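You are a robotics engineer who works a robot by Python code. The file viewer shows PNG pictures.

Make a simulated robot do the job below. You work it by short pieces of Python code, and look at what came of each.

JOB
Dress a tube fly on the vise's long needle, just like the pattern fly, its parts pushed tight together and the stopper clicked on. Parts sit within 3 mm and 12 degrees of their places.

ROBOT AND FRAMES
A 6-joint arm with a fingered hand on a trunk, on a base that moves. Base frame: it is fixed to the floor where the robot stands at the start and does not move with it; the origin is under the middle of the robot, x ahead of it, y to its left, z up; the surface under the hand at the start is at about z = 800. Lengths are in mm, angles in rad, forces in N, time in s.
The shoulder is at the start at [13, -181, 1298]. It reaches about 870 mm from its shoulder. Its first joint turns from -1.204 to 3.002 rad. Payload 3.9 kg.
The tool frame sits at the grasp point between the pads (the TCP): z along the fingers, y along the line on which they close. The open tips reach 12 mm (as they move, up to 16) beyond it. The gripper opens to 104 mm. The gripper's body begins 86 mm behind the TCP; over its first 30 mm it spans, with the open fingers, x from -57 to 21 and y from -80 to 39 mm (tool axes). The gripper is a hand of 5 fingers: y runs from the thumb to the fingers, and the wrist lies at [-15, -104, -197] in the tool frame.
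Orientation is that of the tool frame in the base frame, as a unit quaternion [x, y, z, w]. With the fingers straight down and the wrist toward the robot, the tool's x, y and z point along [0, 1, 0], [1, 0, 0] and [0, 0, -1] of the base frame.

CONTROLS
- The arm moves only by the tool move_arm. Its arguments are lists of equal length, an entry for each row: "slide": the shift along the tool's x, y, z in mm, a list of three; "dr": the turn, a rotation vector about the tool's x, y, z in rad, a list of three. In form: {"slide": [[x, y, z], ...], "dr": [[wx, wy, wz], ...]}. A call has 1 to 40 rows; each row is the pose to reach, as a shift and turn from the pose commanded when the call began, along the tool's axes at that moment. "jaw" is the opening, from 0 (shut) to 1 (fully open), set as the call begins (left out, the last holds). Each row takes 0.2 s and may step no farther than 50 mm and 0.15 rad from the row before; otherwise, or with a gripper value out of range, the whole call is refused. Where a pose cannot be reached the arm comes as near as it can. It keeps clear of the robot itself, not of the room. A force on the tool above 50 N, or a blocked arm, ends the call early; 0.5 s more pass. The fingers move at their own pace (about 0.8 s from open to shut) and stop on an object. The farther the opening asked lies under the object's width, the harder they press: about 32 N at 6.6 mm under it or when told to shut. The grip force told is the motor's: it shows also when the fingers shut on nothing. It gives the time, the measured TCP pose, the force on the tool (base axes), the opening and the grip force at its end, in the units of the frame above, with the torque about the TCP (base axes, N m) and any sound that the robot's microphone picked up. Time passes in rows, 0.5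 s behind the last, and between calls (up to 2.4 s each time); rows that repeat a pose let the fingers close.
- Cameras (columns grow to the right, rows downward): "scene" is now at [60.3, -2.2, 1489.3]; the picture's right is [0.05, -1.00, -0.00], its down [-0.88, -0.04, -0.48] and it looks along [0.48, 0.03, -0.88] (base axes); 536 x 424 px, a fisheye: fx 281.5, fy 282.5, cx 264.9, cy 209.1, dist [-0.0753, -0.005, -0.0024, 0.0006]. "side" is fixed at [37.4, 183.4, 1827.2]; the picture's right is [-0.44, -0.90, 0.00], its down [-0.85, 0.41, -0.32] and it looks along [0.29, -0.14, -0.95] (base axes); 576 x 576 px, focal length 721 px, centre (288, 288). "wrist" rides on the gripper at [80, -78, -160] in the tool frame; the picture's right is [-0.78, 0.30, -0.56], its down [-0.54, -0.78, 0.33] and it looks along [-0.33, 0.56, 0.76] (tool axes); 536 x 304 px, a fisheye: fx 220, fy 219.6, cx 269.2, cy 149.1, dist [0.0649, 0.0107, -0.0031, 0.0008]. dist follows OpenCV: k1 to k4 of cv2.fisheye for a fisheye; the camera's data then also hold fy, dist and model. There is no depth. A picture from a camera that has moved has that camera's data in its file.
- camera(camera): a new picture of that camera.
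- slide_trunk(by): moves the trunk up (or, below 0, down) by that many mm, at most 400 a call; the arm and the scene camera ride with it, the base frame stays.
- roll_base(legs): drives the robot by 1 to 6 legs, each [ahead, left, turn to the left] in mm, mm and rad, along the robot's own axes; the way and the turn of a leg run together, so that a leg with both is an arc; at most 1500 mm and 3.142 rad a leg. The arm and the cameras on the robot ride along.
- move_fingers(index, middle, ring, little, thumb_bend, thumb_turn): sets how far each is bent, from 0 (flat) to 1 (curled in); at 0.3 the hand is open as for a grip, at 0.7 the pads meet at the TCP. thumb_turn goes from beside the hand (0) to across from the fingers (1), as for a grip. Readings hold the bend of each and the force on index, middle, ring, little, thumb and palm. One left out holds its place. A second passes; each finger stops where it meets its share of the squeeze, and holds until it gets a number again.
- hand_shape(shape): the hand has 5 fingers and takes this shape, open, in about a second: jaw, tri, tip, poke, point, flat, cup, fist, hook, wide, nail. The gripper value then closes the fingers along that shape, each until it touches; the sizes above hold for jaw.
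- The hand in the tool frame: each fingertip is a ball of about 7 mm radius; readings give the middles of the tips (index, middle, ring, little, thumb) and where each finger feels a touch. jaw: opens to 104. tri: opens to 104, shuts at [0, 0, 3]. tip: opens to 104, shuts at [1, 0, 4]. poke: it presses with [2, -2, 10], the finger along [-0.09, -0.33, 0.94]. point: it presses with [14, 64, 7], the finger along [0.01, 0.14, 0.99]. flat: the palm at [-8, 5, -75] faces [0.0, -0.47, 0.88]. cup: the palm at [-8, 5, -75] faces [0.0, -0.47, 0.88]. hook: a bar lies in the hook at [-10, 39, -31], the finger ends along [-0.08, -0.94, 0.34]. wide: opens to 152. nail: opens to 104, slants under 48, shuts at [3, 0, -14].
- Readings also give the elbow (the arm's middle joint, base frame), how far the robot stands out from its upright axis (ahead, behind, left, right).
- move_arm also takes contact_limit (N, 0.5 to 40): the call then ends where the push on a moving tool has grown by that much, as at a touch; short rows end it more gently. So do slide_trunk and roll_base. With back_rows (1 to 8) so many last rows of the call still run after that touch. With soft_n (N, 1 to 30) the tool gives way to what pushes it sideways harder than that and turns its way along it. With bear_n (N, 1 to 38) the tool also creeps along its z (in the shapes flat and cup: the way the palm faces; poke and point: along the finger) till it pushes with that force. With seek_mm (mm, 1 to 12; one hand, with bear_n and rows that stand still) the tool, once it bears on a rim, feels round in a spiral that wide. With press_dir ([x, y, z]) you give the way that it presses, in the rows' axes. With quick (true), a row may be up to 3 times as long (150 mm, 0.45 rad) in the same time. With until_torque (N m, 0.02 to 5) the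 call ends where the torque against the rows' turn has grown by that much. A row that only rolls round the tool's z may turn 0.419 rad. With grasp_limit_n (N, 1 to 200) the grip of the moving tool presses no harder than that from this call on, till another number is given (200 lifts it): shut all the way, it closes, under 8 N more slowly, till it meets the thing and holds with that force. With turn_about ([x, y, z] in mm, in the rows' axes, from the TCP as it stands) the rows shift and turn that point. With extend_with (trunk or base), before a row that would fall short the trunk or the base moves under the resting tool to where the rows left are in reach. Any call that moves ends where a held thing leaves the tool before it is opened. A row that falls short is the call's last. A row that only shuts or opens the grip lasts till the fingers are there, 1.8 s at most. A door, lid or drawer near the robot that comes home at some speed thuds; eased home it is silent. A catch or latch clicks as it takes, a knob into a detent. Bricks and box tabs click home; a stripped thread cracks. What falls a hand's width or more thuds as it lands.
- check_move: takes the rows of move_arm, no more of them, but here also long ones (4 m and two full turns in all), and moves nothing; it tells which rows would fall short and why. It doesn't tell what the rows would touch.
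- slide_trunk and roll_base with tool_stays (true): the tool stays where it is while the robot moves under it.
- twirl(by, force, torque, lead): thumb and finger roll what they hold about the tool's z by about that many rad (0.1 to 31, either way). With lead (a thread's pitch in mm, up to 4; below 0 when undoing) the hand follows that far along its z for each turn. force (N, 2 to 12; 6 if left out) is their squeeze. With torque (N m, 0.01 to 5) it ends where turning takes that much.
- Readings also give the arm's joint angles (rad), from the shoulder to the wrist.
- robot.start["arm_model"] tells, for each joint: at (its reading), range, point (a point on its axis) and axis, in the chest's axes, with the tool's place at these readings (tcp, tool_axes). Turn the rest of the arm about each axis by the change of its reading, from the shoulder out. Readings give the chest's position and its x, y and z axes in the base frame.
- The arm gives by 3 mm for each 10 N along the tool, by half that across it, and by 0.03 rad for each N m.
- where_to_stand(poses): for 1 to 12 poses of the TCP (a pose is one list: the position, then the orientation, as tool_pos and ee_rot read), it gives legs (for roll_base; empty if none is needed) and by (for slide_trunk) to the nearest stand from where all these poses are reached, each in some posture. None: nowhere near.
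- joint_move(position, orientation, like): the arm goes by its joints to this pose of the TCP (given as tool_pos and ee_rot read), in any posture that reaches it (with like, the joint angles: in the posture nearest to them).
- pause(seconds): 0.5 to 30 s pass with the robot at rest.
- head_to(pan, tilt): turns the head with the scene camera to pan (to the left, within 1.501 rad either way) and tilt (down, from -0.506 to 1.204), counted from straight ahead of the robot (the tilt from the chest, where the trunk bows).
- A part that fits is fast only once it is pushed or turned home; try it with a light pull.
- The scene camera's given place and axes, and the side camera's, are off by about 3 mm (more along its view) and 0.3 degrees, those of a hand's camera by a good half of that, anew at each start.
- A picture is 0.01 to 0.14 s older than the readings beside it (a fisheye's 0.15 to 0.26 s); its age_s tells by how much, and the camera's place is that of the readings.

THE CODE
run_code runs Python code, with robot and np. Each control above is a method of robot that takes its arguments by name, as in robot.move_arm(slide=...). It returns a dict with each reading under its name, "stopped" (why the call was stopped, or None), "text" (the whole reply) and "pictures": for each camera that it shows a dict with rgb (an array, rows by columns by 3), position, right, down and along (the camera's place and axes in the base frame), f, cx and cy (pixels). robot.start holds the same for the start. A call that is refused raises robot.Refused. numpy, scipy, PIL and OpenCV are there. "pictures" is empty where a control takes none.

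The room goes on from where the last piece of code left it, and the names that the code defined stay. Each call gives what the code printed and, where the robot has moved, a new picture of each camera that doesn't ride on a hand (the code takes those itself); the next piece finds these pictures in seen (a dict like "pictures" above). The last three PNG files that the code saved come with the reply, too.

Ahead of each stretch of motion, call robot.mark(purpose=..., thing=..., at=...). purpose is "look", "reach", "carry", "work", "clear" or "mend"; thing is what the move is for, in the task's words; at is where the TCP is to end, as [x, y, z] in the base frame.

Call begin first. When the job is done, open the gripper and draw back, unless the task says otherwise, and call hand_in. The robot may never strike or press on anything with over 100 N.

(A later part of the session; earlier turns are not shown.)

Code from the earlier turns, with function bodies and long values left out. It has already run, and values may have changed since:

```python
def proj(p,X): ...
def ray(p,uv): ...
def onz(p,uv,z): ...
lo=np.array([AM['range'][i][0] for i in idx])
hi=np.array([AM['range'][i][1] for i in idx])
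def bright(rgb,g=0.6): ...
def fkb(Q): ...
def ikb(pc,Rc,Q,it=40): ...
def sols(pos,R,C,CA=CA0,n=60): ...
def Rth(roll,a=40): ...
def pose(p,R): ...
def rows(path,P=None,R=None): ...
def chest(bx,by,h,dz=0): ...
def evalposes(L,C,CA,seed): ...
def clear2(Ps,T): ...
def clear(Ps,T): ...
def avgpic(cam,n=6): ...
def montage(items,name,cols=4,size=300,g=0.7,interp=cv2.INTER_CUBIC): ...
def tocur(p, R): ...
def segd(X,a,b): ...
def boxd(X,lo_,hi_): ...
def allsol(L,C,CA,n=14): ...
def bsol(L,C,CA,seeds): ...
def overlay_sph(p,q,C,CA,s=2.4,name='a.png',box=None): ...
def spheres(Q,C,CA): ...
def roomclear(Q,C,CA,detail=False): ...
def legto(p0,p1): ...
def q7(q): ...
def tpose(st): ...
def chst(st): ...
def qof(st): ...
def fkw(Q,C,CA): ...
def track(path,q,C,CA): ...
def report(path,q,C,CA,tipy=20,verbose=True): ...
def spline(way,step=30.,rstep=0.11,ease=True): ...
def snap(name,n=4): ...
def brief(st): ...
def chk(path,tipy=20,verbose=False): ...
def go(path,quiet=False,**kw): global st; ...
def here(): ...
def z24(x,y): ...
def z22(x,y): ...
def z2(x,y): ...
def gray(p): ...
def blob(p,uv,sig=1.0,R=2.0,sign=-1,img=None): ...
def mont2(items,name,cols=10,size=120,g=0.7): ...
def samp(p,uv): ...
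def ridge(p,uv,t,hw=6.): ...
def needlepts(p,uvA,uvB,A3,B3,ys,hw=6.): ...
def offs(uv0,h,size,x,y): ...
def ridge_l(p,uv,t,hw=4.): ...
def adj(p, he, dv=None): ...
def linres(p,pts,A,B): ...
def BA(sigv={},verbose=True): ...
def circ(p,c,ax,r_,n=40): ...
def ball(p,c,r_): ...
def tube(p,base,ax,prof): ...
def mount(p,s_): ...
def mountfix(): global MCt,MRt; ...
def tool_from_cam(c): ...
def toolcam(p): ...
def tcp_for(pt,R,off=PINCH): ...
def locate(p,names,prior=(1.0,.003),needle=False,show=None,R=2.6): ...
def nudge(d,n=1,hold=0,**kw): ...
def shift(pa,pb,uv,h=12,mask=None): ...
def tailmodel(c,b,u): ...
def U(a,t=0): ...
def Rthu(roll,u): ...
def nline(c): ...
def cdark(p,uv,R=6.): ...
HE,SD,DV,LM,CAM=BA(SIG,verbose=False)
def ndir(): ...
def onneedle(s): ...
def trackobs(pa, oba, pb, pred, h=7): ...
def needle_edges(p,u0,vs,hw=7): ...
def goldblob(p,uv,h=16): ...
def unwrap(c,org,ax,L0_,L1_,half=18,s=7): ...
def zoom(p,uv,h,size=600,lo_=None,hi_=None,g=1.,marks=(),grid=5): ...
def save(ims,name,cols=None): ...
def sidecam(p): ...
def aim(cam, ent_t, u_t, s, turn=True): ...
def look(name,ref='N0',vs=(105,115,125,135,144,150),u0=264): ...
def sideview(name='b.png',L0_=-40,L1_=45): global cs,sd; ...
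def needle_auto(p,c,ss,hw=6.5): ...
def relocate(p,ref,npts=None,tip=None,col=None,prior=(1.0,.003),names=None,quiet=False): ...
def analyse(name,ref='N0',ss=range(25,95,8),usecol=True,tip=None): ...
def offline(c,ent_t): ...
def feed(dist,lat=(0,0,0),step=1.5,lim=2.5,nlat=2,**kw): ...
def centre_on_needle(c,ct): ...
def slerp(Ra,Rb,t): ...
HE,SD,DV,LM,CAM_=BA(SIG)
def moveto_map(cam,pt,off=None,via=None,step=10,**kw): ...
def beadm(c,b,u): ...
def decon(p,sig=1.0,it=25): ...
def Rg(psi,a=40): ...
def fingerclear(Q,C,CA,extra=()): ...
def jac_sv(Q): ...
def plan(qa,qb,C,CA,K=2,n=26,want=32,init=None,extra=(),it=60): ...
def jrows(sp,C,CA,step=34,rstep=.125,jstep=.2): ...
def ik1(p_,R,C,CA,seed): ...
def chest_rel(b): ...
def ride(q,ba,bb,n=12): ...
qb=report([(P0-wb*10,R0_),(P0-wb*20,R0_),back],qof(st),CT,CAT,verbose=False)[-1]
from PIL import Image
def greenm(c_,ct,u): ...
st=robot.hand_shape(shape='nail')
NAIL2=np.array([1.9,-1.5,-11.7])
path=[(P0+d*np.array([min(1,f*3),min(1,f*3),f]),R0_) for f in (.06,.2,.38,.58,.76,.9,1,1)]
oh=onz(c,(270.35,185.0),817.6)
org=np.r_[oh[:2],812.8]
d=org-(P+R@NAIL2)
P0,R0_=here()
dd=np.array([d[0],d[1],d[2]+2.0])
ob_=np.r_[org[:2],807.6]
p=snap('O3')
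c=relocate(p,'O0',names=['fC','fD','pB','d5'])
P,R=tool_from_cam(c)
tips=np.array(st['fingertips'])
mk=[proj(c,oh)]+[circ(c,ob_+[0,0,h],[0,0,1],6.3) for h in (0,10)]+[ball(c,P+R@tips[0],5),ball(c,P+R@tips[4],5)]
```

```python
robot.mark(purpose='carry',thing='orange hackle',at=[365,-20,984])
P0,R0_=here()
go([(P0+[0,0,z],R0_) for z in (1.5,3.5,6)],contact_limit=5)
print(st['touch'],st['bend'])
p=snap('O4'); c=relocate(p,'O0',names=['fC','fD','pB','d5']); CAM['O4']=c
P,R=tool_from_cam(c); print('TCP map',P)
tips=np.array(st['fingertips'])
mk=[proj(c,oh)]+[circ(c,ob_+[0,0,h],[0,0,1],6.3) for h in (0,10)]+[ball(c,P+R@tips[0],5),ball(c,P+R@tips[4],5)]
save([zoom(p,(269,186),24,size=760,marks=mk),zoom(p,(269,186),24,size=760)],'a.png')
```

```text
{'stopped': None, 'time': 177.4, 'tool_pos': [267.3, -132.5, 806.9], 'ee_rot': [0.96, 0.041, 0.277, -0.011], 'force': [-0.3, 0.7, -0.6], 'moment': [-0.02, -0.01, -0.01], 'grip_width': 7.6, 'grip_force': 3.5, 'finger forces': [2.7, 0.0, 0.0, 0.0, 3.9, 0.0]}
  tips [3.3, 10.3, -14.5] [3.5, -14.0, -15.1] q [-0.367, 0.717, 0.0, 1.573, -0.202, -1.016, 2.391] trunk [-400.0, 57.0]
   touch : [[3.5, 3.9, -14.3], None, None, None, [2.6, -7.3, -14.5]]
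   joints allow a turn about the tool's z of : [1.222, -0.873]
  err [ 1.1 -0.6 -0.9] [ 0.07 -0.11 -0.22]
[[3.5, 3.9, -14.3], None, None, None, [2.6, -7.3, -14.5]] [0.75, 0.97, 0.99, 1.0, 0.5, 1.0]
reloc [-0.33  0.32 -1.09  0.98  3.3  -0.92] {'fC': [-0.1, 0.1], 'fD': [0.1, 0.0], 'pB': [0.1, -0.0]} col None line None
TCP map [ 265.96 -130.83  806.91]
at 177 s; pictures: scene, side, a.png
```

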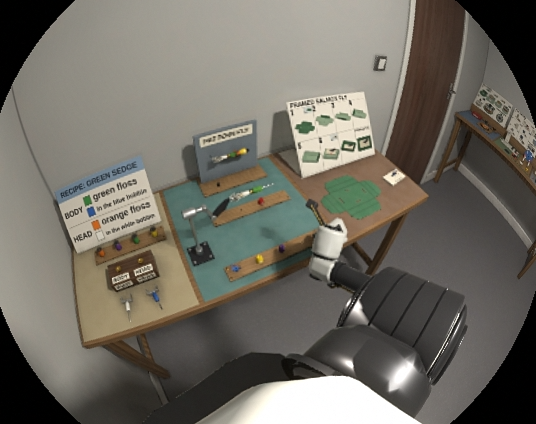

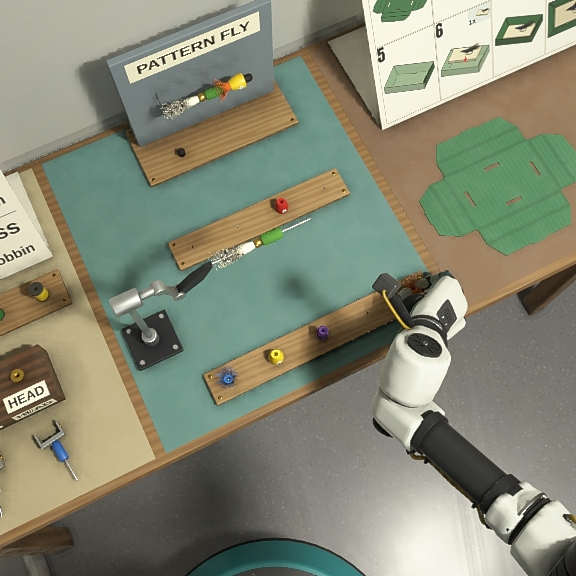

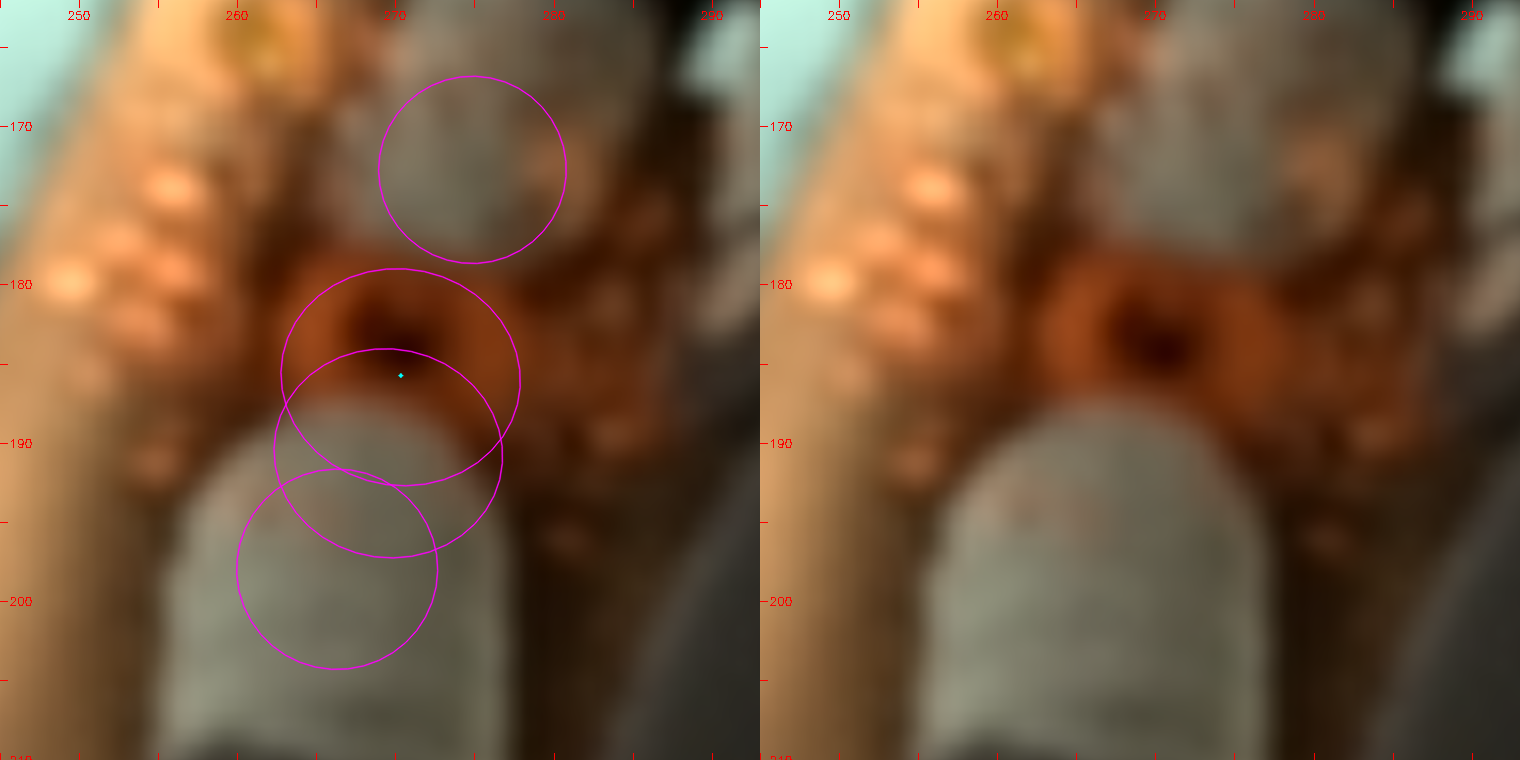

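```python
P0,R0_=here()
go([(P0+[0,0,z],R0_) for z in (2.5,5.5,9.5)],contact_limit=5)
print(st['touch'],st['bend'])
p=snap('O5'); c=relocate(p,'O0',names=['fC','fD','pB','d5']); CAM['O5']=c
P,R=tool_from_cam(c); print('TCP map',P)
tips=np.array(st['fingertips']); tc=toolcam(p)
mk=[proj(c,oh)]+[ball(c,P+R@tips[0],5),ball(c,P+R@tips[4],5)]
save([zoom(p,(269,186),24,size=760,marks=mk),zoom(p,(269,186),24,size=760)],'a.png')
```

```text
{'stopped': None, 'time': 178.6, 'tool_pos': [266.7, -132.2, 817.4], 'ee_rot': [0.96, 0.041, 0.276, -0.011], 'force': [0.5, -0.5, 0.0], 'moment': [-0.01, 0.0, 0.03], 'grip_width': 7.6, 'grip_force': 2.9, 'finger forces': [3.1, 0.0, 0.1, 0.0, 3.1, 0.1]}
  tips [3.3, 10.3, -14.5] [3.5, -14.0, -15.1] q [-0.386, 0.75, 0.0, 1.611, -0.175, -1.042, 2.402] trunk [-400.0, 57.0]
   touch : [[3.1, 4.4, -14.1], None, None, None, [2.6, -7.4, -14.8]]
   joints allow a turn about the tool's z of : [1.222, -0.873]
  err [-0.6  0.3  1. ] [-0.    0.11  0.  ]
[[3.1, 4.4, -14.1], None, None, None, [2.6, -7.4, -14.8]] [0.75, 0.97, 0.99, 1.0, 0.5, 1.0]
reloc [ 0.45 -0.33 -0.83  1.37  3.3   0.13] {'fC': [-0.2, -0.1], 'fD': [0.2, -0.1], 'pB': [-0.1, 0.1], 'd5': [0.0, 0.2]} col None line None
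TCP map [ 266.4  -131.6   818.06]
at 179 s; pictures: scene, side, a.png
```

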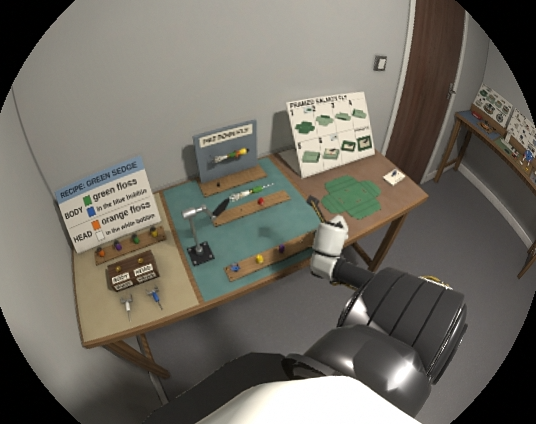

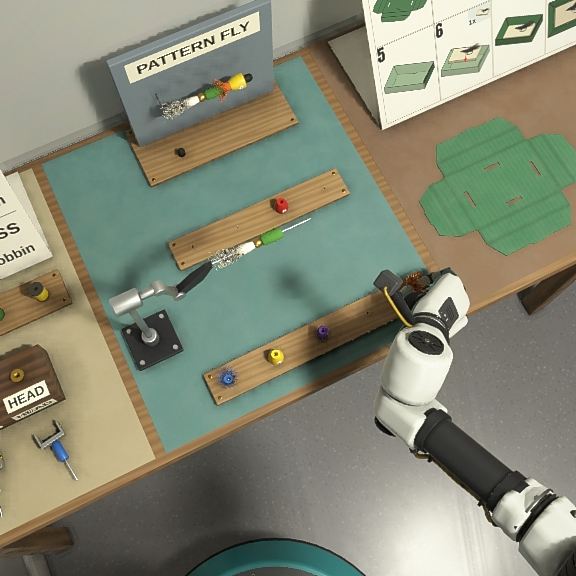

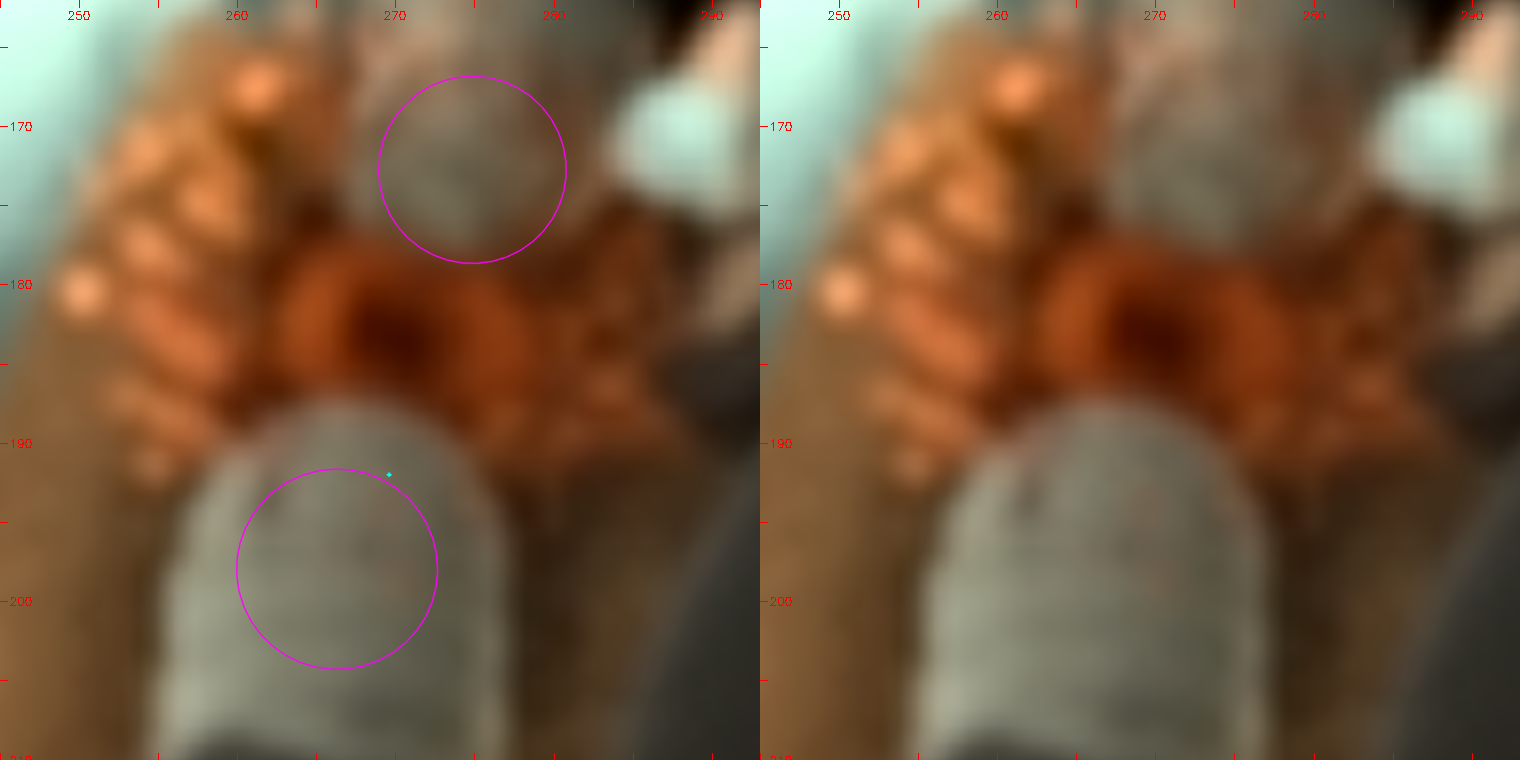

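```python
def onplane_t(tc,uv,u,h):
    d=ray(tc,uv); d=np.array(d[1] if isinstance(d,tuple) else d); o=tc['position']; return o+d*(h-o@u)/(d@u)
u_t=U(32,2); mouth=onplane_t(tc,(270.0,183.2),U(32),15.7); print('mouth',mouth)
C,CA=chst(st); qa=qof(st)
for roll in (45,55,65):
    R=Rthu(roll,u_t); out=[]
    for s_ in (-16,0,20,44):
        Pp=onneedle(s_)-R@mouth
        q=ik1(Pp,R,C,CA,qb); T,Rt,Ps,As=fkb(q[None])
        out.append((s_,int(roomclear(q[None],C,CA)[0]),int(clear(Ps,T)[0]),int(jac_sv(q[None])[0]),float(round(np.minimum(q-lo,hi-q).min(),2))))
    print(roll,out)
R=Rthu(55,u_t); Pp=onneedle(-16)-R@mouth
P0,R0_=here()
way=[(P0,R0_),(P0+[3,4,30],slerp(R0_,R,.06)),((P0+Pp)/2+[-8,0,12],slerp(R0_,R,.55)),(Pp+[-8,-18,-6],slerp(R0_,R,.93)),(Pp,R)]
pth=spline(way,step=20,rstep=.09)
Q=chk(pth,verbose=True); print(fingerclear(Q,C,CA).round())
```

```text
mouth [  4.89  -1.18 -15.46]
45 [(-16, 15, 104, 74, 0.82), (0, 15, 94, 75, 0.78), (20, 15, 81, 75, 0.72), (44, 15, 65, 76, 0.66)]
55 [(-16, 15, 103, 77, 0.82), (0, 15, 94, 78, 0.78), (20, 15, 82, 78, 0.73), (44, 15, 68, 79, 0.67)]
65 [(-16, 14, 101, 78, 0.81), (0, 14, 93, 79, 0.77), (20, 15, 82, 80, 0.73), (44, 15, 69, 81, 0.68)]
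0 [ 267. -131.  828.] [-0.39  0.76  1.63 -0.18 -1.07  2.39] e0.0 m0.62 sv82 body179 room61 tips203 dq0.03
1 [ 269. -130.  840.] [-0.39  0.77  1.66 -0.19 -1.11  2.37] e0.0 m0.64 sv78 body181 room74 tips194 dq0.04
2 [ 270. -128.  849.] [-0.38  0.77  1.68 -0.21 -1.15  2.33] e0.0 m0.67 sv76 body181 room85 tips186 dq0.04
3 [ 272. -125.  857.] [-0.36  0.75  1.69 -0.26 -1.19  2.28] e0.0 m0.72 sv76 body177 room95 tips179 dq0.05
4 [ 275. -122.  864.] [-0.34  0.72  1.7  -0.32 -1.22  2.22] e0.0 m0.78 sv78 body172 room95 tips172 dq0.06
5 [ 278. -118.  871.] [-0.3   0.68  1.69 -0.39 -1.25  2.15] e0.0 m0.76 sv81 body164 room91 tips166 dq0.07
6 [ 282. -114.  878.] [-0.27  0.64  1.67 -0.48 -1.26  2.07] e0.0 m0.74 sv85 body155 room86 tips159 dq0.09
7 [ 286. -109.  883.] [-0.24  0.6   1.65 -0.57 -1.27  2.  ] e0.0 m0.74 sv89 body146 room80 tips152 dq0.10
8 [ 291. -104.  889.] [-0.2   0.56  1.62 -0.67 -1.26  1.93] e0.0 m0.74 sv90 body137 room74 tips145 dq0.10
9 [296. -99. 895.] [-0.17  0.52  1.59 -0.77 -1.25  1.87] e0.0 m0.75 sv90 body128 room68 tips136 dq0.10
10 [301. -94. 901.] [-0.15  0.49  1.56 -0.87 -1.24  1.81] e0.0 m0.77 sv90 body121 room64 tips127 dq0.10
11 [307. -89. 908.] [-0.12  0.46  1.53 -0.96 -1.22  1.77] e0.0 m0.78 sv88 body115 room56 tips115 dq0.09
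12 [313. -84. 916.] [-0.1   0.45  1.51 -1.04 -1.21  1.72] e0.0 m0.80 sv87 body112 room51 tips104 dq0.08
13 [319. -81. 925.] [-0.08  0.44  1.48 -1.11 -1.2   1.68] e0.0 m0.81 sv86 body109 room46 tips93 dq0.07
14 [327. -78. 935.] [-0.06  0.43  1.46 -1.18 -1.18  1.63] e0.0 m0.83 sv85 body108 room43 tips82 dq0.07
15 [334. -75. 945.] [-0.05  0.43  1.44 -1.24 -1.16  1.6 ] e0.0 m0.83 sv84 body108 room35 tips72 dq0.06
16 [341. -72. 955.] [-0.03  0.43  1.42 -1.3  -1.13  1.56] e0.0 m0.84 sv82 body108 room28 tips64 dq0.06
17 [348. -69. 963.] [-0.02  0.44  1.4  -1.36 -1.11  1.54] e0.0 m0.84 sv81 body109 room25 tips57 dq0.06
18 [354. -65. 970.] [-0.01  0.44  1.38 -1.42 -1.09  1.51] e0.0 m0.84 sv80 body109 room23 tips51 dq0.06
19 [359. -61. 975.] [ 0.    0.44  1.36 -1.47 -1.07  1.49] e0.0 m0.84 sv79 body109 room22 tips45 dq0.05
20 [364. -56. 979.] [ 0.01  0.43  1.35 -1.52 -1.06  1.48] e0.0 m0.84 sv78 body108 room19 tips39 dq0.05
21 [367. -48. 981.] [ 0.02  0.42  1.33 -1.57 -1.04  1.46] e0.0 m0.83 sv77 body106 room17 tips31 dq0.05
22 [370. -40. 983.] [ 0.03  0.41  1.33 -1.61 -1.03  1.45] e0.0 m0.82 sv77 body103 room15 tips24 dq0.04
[19. 30. 39. 45. 51. 57. 61. 65. 69. 73. 78. 83. 87. 76. 65. 56. 49. 44. 40. 35. 29. 22. 17.]
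at 179 s; pictures: none, as the robot has not moved
```

```python
robot.mark(purpose='carry',thing='orange hackle',at=Pp.round().tolist())
go(pth+[pth[-1]])
print(st['touch'])
p=snap('ON0'); p,c=analyse('ON0',ss=range(5,38,4),usecol=False)
tc=toolcam(p); offline(c,mouth)
def orm(c_,m,u): return [circ(c_,m+u*h,u,6.3) for h in (0,-10)]
mk=orm(tc,mouth,u_t)+[proj(c,np.array([onneedle(s_) for s_ in np.linspace(-30,80,10)])),proj(c,LM['tip'])]
save([zoom(p,(268,176),26,size=760,marks=mk,g=.7),zoom(p,(268,176),26,size=760,g=.7)],'a.png')
sideview('b.png',-85,60)
Image.fromarray(bright(p['rgb'],.8)).resize((1608,912),Image.BICUBIC).save('c.png')
```

```text
{'stopped': None, 'time': 183.6, 'tool_pos': [370.8, -39.7, 983.1], 'ee_rot': [0.693, 0.401, -0.016, 0.598], 'force': [-0.6, 0.9, 0.0], 'moment': [-0.03, 0.04, -0.02], 'grip_width': 7.6, 'grip_force': 2.6, 'finger forces': [3.0, 0.0, 0.1, 0.1, 3.0, 0.0]}
  tips [3.3, 10.3, -14.5] [3.5, -14.0, -15.1] q [0.019, 0.415, 0.0, 1.342, -1.604, -1.028, 1.442] trunk [-400.0, 57.0]
   touch : [[3.3, 5.2, -14.2], None, None, None, [2.9, -6.5, -14.4]]
   joints allow a turn about the tool's z of : [1.745, -4.014]
  err [ 0.81  0.38 -0.14] [0.16 0.19 0.53]
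[[3.3, 5.2, -14.2], None, None, None, [2.9, -6.5, -14.4]]
reloc [  5.55  -0.4   -1.91   0.82  -4.21 -13.11] {'fC': [0.3, 0.8], 'fD': [0.1, 0.2], 'pB': [-0.2, -0.5], 'peye': [1.4, -0.4], 'd6': [-0.3, 0.3], 'd1': [0.4, -0.0]} col None line [-0.41  0.19  0.89]
tip in tool [  9.96  -0.03 -30.27] tip px [276.28 174.55] dir [ 0.52  0.02 -0.85]
mouth s=-15.3 off line: base [ 2.37  0.02 -2.61] tool [ 2.94 -0.78  1.78]
at 184 s; pictures: scene, side, a.png, b.png, c.png
```

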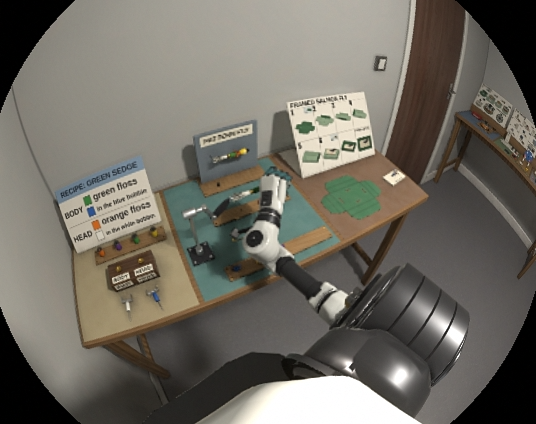

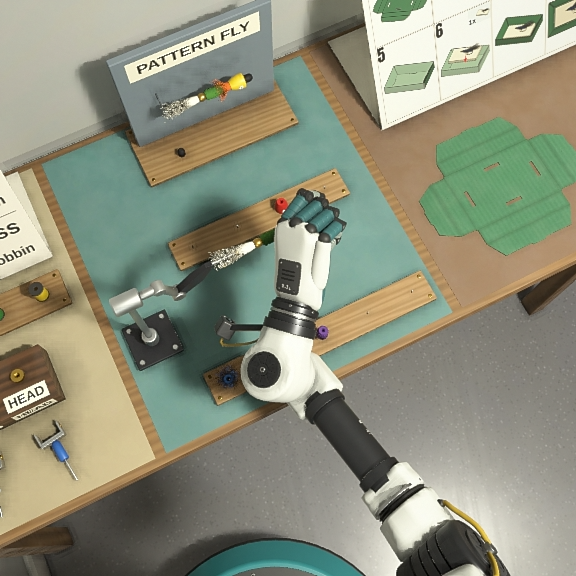

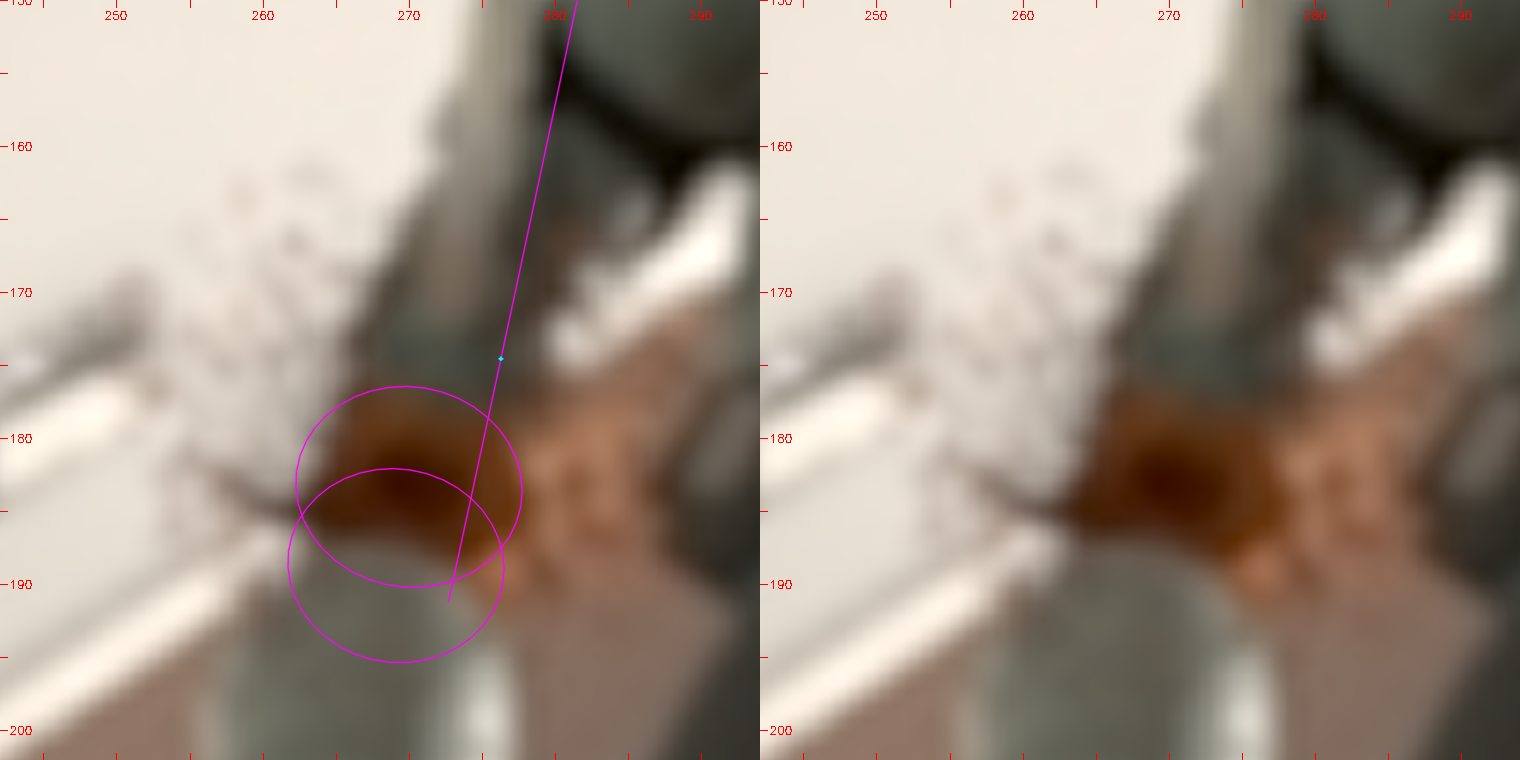

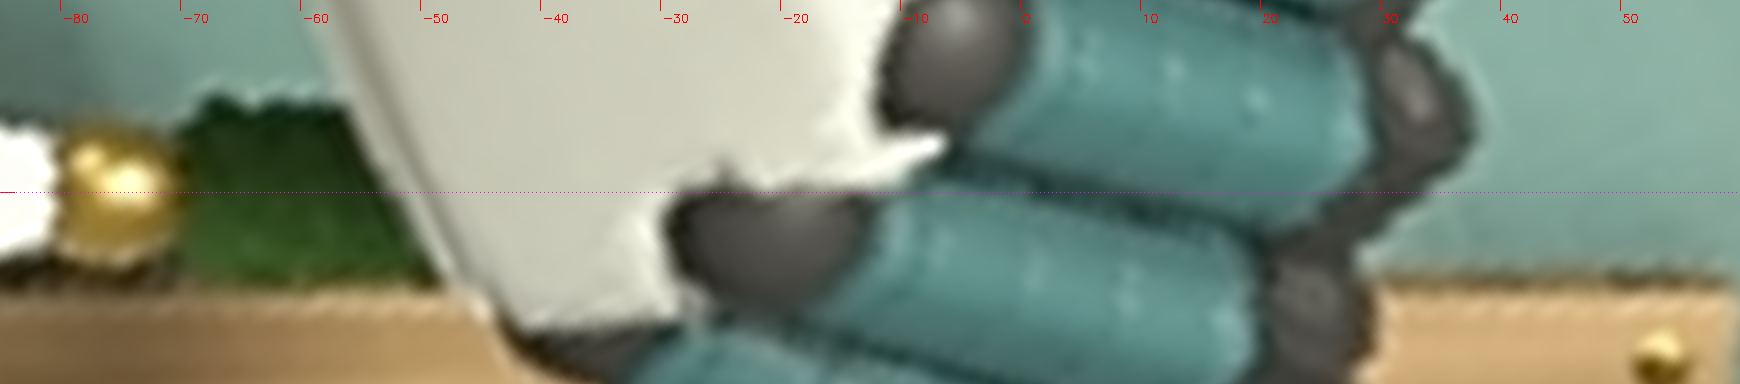

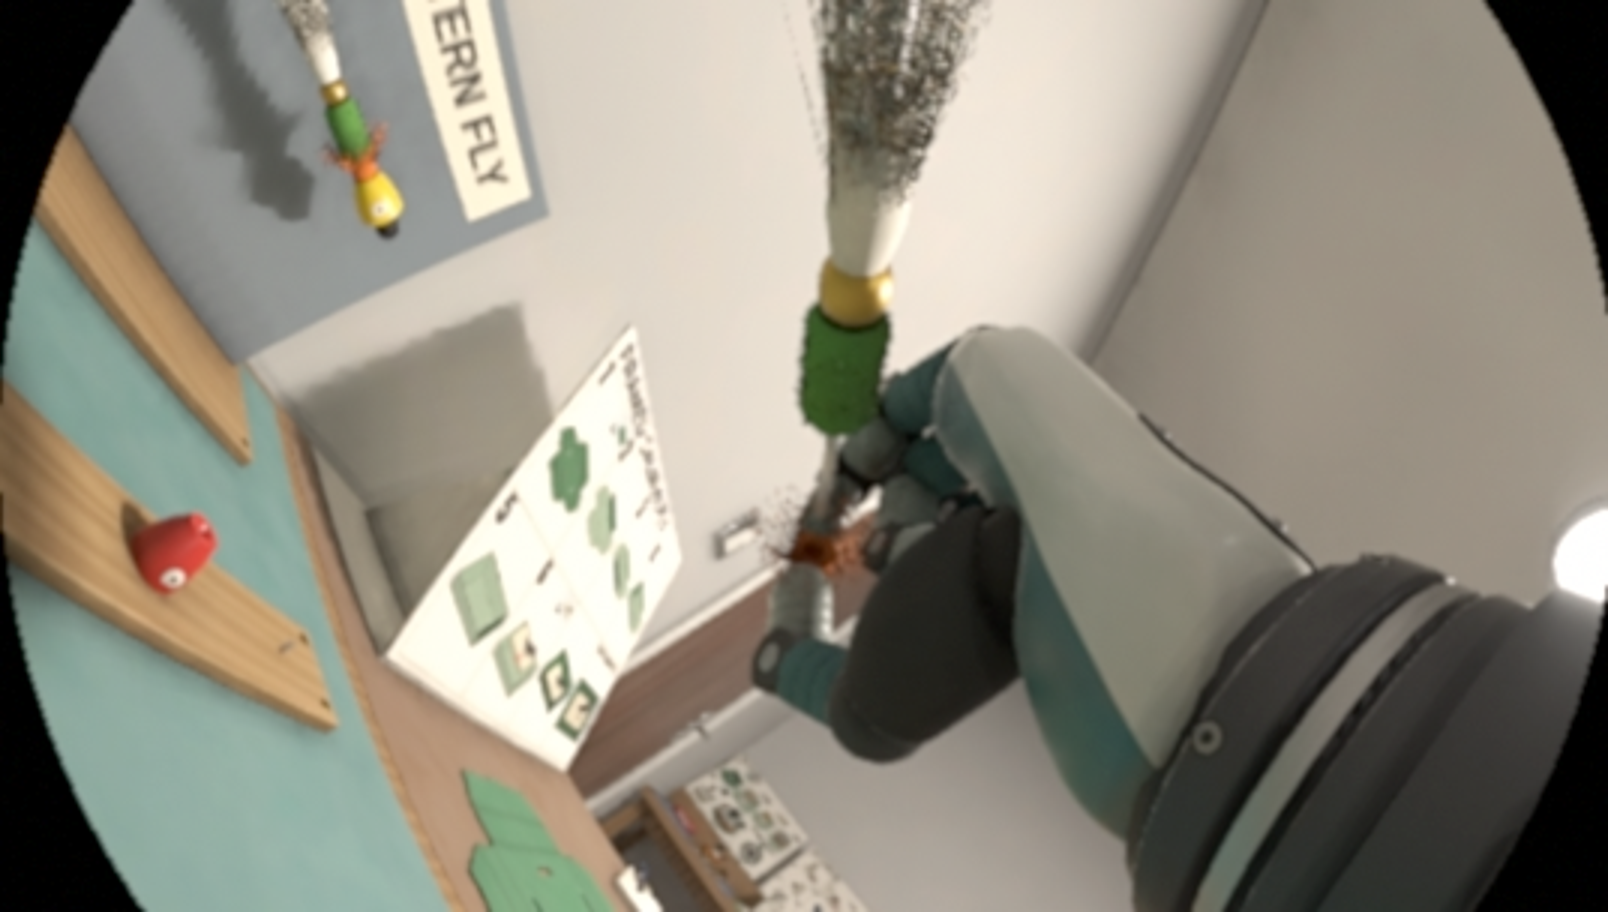

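```python
c0=relocate(p,'N0'); offline(c0,mouth); print(proj(c0,LM['tip']))
c=relocate(p,'N0',npts=[(276.7,150),(275.1,160),(273.6,168)],tip=np.array([272.9,171.7])); CAM['ON0']=c
offline(c,mouth)
mk=orm(tc,mouth,u_t)+[proj(c,np.array([onneedle(s_) for s_ in np.linspace(-30,100,14)])),proj(c,LM['tip'])]
mk2=mk+[circ(c,onneedle(s_),ndir(),r_) for s_,r_ in ((44,7.5),(68,7.5))]+[ball(c,onneedle(75.5),6.2)]
save([zoom(p,(272,168),24,size=760,marks=mk,g=.8),zoom(p,(278,135),60,size=760,g=.8,marks=mk2)],'a.png')
```

```text
reloc [ 1.21 -0.96  0.31  8.61 -6.93 -5.37] {'fC': [-0.0, -0.0], 'fD': [-0.1, -0.3], 'pB': [-0.1, -0.0], 'peye': [0.2, 0.3], 'd6': [0.0, 0.3], 'd1': [0.0, -0.0]} col None line None
mouth s=-15.8 off line: base [-0.9  -0.01 -1.46] tool [ 0.1  -1.71  0.02]
[272.23 171.85]
reloc [ 1.7  -1.2  -0.39  7.3  -7.63 -5.78] {'fC': [0.1, 0.1], 'fD': [-0.0, -0.3], 'pB': [-0.2, -0.1], 'peye': [0.4, 0.1], 'd6': [-0.0, 0.3], 'd1': [0.0, -0.0]} col None line [ 0.08  0.12 -0.07]
mouth s=-16.0 off line: base [-0.52 -0.   -1.9 ] tool [ 0.58 -1.86  0.31]
at 184 s; pictures: a.png
```

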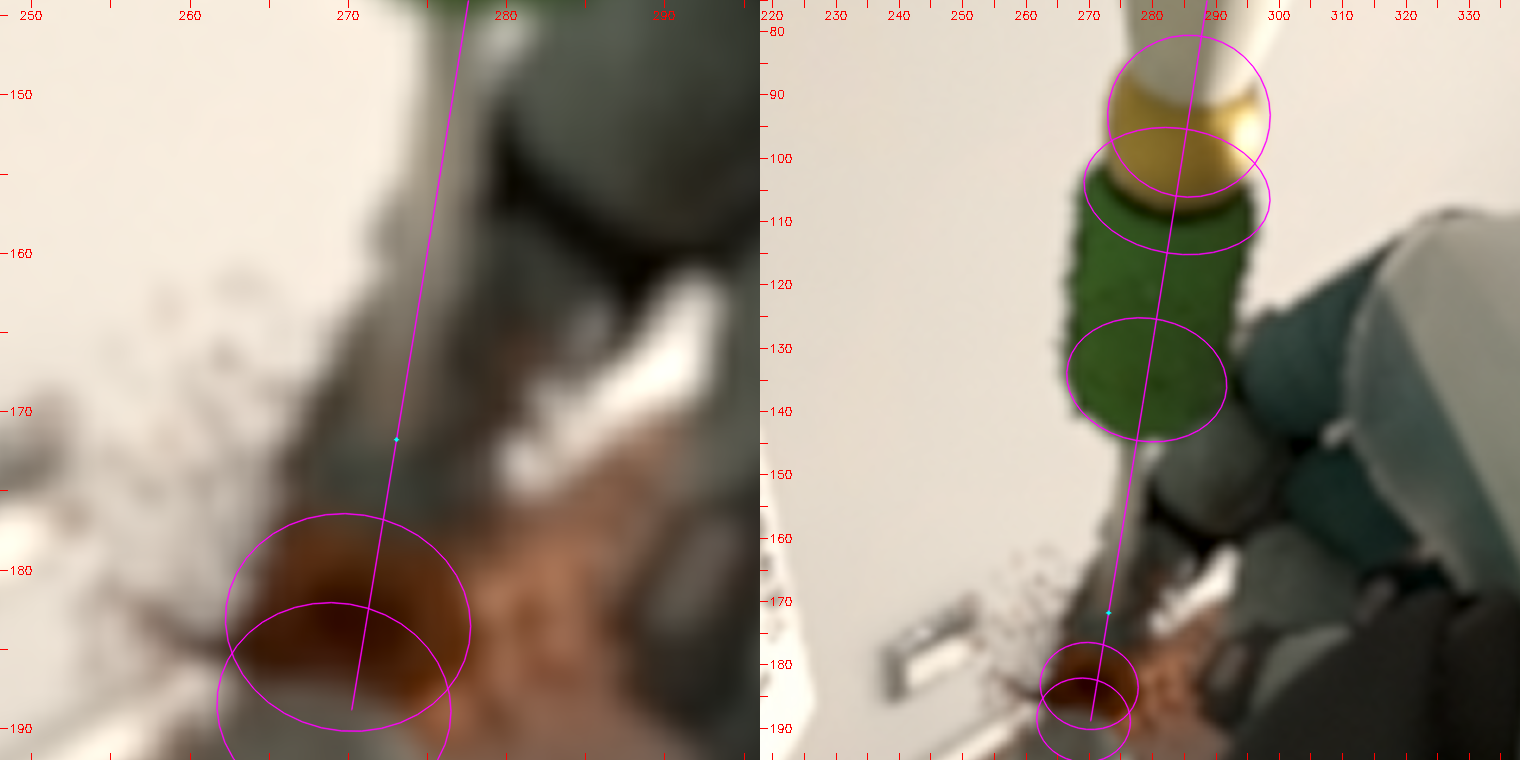

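```python
robot.mark(purpose='carry',thing='orange hackle',at=(onneedle(42)-here()[1]@mouth).round().tolist())
feed(12,lat=(0.6,0,1.7),step=3,lim=2.5,nlat=2)
p=snap('ON1'); c=relocate(p,'ON0',names=['fC','fD','pB','peye','d6','d1']); CAM['ON1']=c
offline(c,mouth); print(proj(c,LM['tip']))
mk=orm(tc,mouth,u_t)+[proj(c,np.array([onneedle(s_) for s_ in np.linspace(-30,100,14)])),proj(c,LM['tip'])]
save([zoom(p,(271,176),20,size=760,marks=mk,g=.7),zoom(p,(271,176),20,size=760,g=.7)],'a.png')
```

```text
{'stopped': None, 'time': 184.7, 'tool_pos': [370.8, -28.5, 985.1], 'ee_rot': [0.694, 0.4, -0.015, 0.599], 'force': [0.1, -0.3, -0.6], 'moment': [0.01, 0.0, 0.03], 'grip_width': 7.6, 'grip_force': 2.8, 'finger forces': [3.0, 0.0, 0.2, 0.0, 3.0, 0.1]}
  tips [3.3, 10.3, -14.5] [3.5, -14.0, -15.1] q [0.028, 0.389, 0.0, 1.354, -1.618, -1.03, 1.419] trunk [-400.0, 57.0]
   touch : [[3.1, 4.8, -14.6], None, None, None, [3.1, -6.0, -15.5]]
   joints allow a turn about the tool's z of : [1.745, -4.014]
  err [-0.49 -0.8   0.3 ] [ 0.03 -0.2  -0.06]
reloc [-0.87 -2.5  -0.58 -0.59  0.55 -1.82] {'fC': [0.0, 0.1], 'fD': [-0.0, 0.1], 'pB': [0.0, -0.1], 'peye': [0.0, 0.5], 'd6': [-0.1, -0.1], 'd1': [0.1, -0.2]} col None line None
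mouth s=-4.6 off line: base [0.6  0.01 0.81] tool [0.   1.01 0.04]
[270.09 181.6 ]
at 185 s; pictures: scene, side, a.png
```

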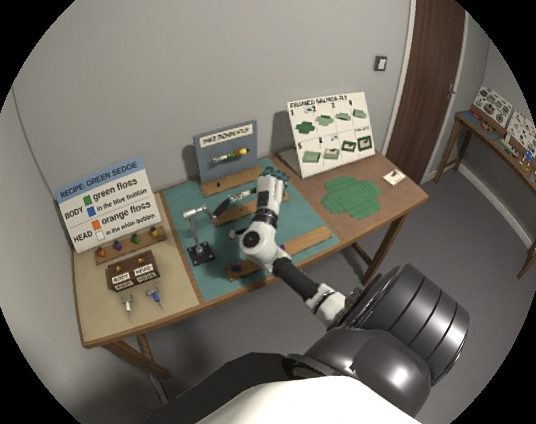

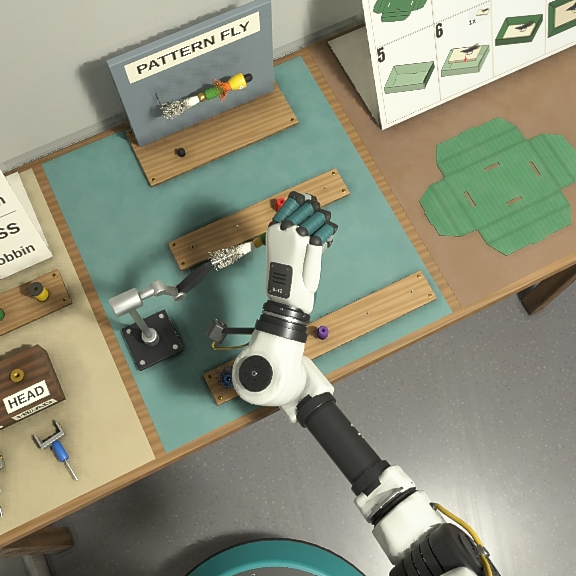

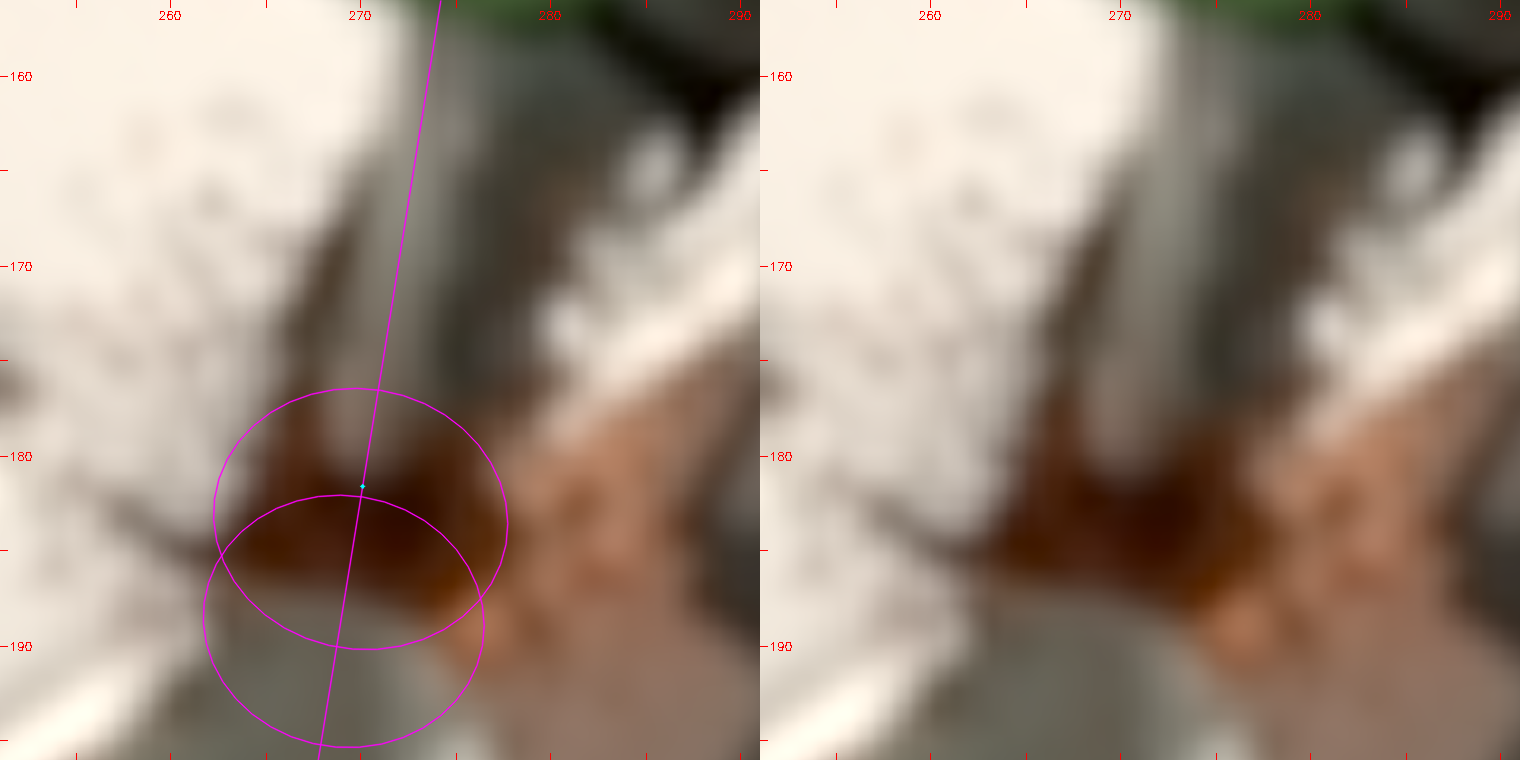

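```python
feed(17,lat=(-0.3,0,-0.45),step=1.3,lim=2.0)
print(st['touch'])
p=snap('ON2'); c=relocate(p,'ON0',names=['fC','fD','pB','peye','d6','d1']); CAM['ON2']=c
offline(c,mouth); print(proj(c,LM['tip']))
mk=orm(tc,mouth,u_t)+[proj(c,np.array([onneedle(s_) for s_ in np.linspace(-30,100,14)])),proj(c,LM['tip'])]
save([zoom(p,(271,178),20,size=760,marks=mk,g=.7),zoom(p,(271,178),20,size=760,g=.7)],'a.png')
```

```text
{'stopped': None, 'time': 187.8, 'tool_pos': [370.8, -11.6, 983.0], 'ee_rot': [0.693, 0.4, -0.016, 0.599], 'force': [0.0, -0.8, -1.8], 'moment': [-0.02, 0.0, 0.02], 'grip_width': 7.6, 'grip_force': 3.0, 'finger forces': [2.8, 0.0, 0.0, 0.0, 3.3, 0.0]}
  tips [3.3, 10.3, -14.5] [3.5, -14.0, -15.1] q [0.042, 0.349, 0.0, 1.356, -1.649, -1.033, 1.403] trunk [-400.0, 57.0]
   touch : [[3.4, 5.6, -14.0], None, None, None, [2.8, -7.5, -14.7]]
   joints allow a turn about the tool's z of : [1.745, -4.014]
  err [ 0.46 -0.1  -1.65] [-0.11  0.08 -0.02]
[[3.4, 5.6, -14.0], None, None, None, [2.8, -7.5, -14.7]]
reloc [-0.01 -1.1  -1.23 -1.18 -0.04 -0.82] {'fC': [-0.2, -0.1], 'fD': [-0.0, 0.0], 'pB': [-0.1, 0.1], 'peye': [0.1, 0.8], 'd6': [0.0, -0.1], 'd1': [0.2, -0.3]} col None line None
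mouth s=13.1 off line: base [-0.05 -0.    0.04] tool [-0.05  0.01 -0.03]
[268.82 190.14]
at 188 s; pictures: scene, side, a.png
```

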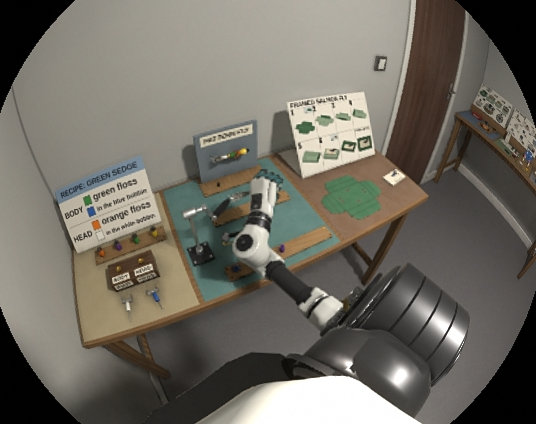

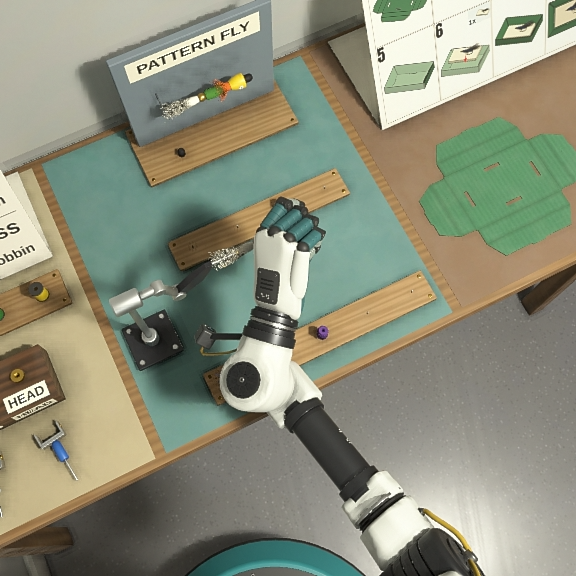

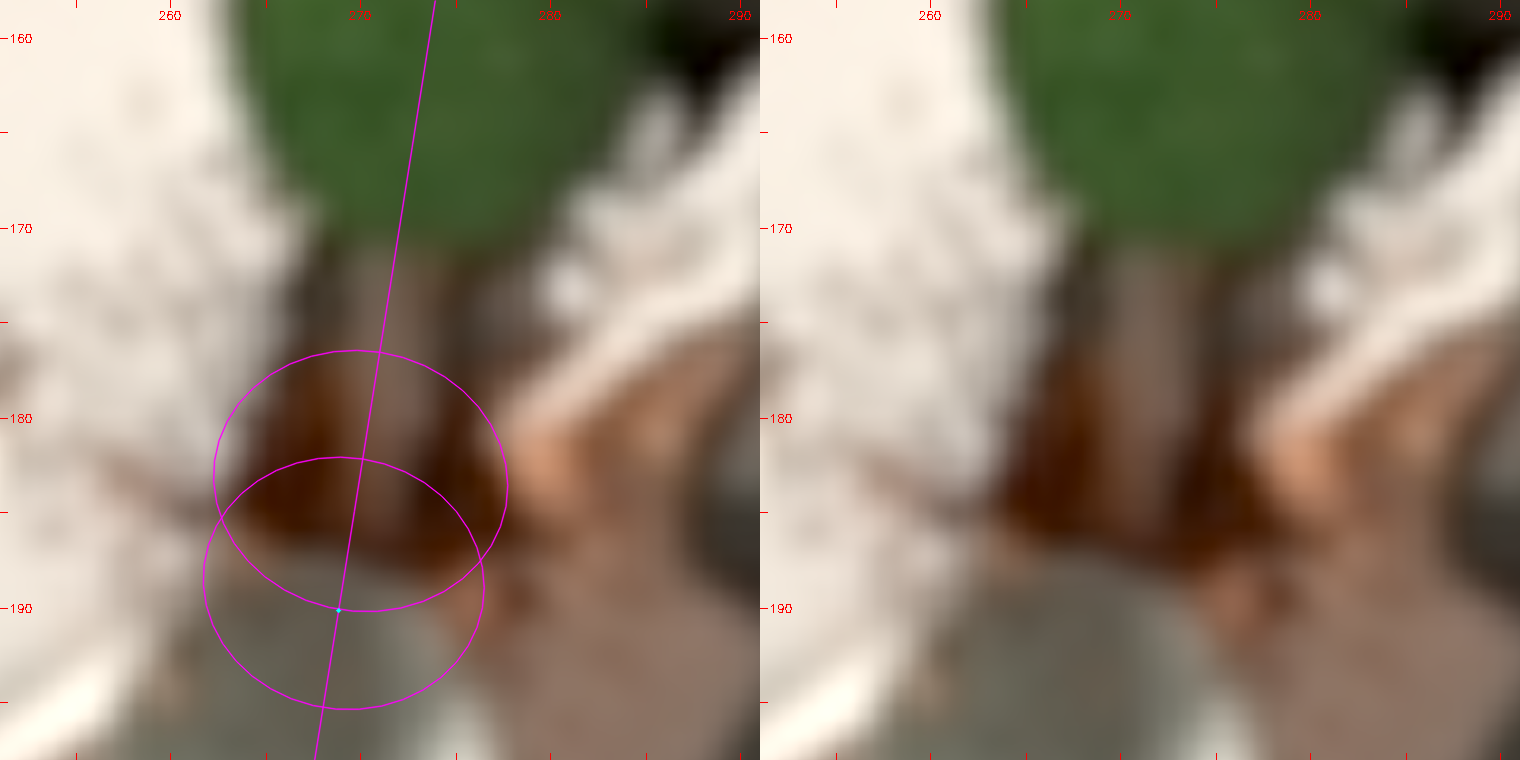

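```python
P0,R0_=here()
ds=list(np.arange(4,20.1,4))+list(np.arange(22,31.5,1.4))
robot.mark(purpose='work',thing='orange hackle: push up to the body',at=(P0+ndir()*29).round().tolist())
go([(P0+ndir()*d,R0_) for d in ds],contact_limit=2.5)
print(st['touch'],(here()[0]-P0)@ndir())
p=snap('ON3'); c=relocate(p,'ON0',names=['fC','fD','pB','peye','d6','d1']); CAM['ON3']=c
offline(c,mouth)
mk=orm(tc,mouth,u_t)
save([zoom(p,(271,178),26,size=760,marks=mk,g=.7),zoom(p,(271,178),26,size=760,g=.7)],'a.png')
sideview('b.png',-115,15)
```

```text
{'stopped': None, 'time': 190.4, 'tool_pos': [370.3, 17.9, 984.5], 'ee_rot': [0.693, 0.4, -0.016, 0.599], 'force': [-1.2, -2.4, 0.3], 'moment': [-0.02, 0.0, 0.01], 'grip_width': 7.6, 'grip_force': 3.3, 'finger forces': [2.6, 0.0, 0.0, 0.0, 2.8, 0.1]}
  tips [3.3, 10.3, -14.5] [3.5, -14.0, -15.1] q [0.065, 0.276, 0.0, 1.36, -1.707, -1.038, 1.372] trunk [-400.0, 57.0]
   touch : [[3.8, 4.4, -13.5], None, None, None, [3.5, -7.6, -15.0]]
   joints allow a turn about the tool's z of : [1.745, -4.014]
  err [-0.22 -0.9   1.49] [0. 0. 0.]
[[3.8, 4.4, -13.5], None, None, None, [3.5, -7.6, -15.0]] 29.503655321288722
reloc [-0.48 -3.09 -0.64 -1.18  0.03 -0.99] {'fC': [-0.1, -0.1], 'pB': [-0.0, 0.2], 'peye': [0.1, 1.1], 'd6': [-0.2, -0.2], 'd1': [0.2, -0.7]} col None line None
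mouth s=42.3 off line: base [-0.18 -0.    0.16] tool [-0.21  0.03 -0.13]
at 190 s; pictures: scene, side, a.png, b.png
```

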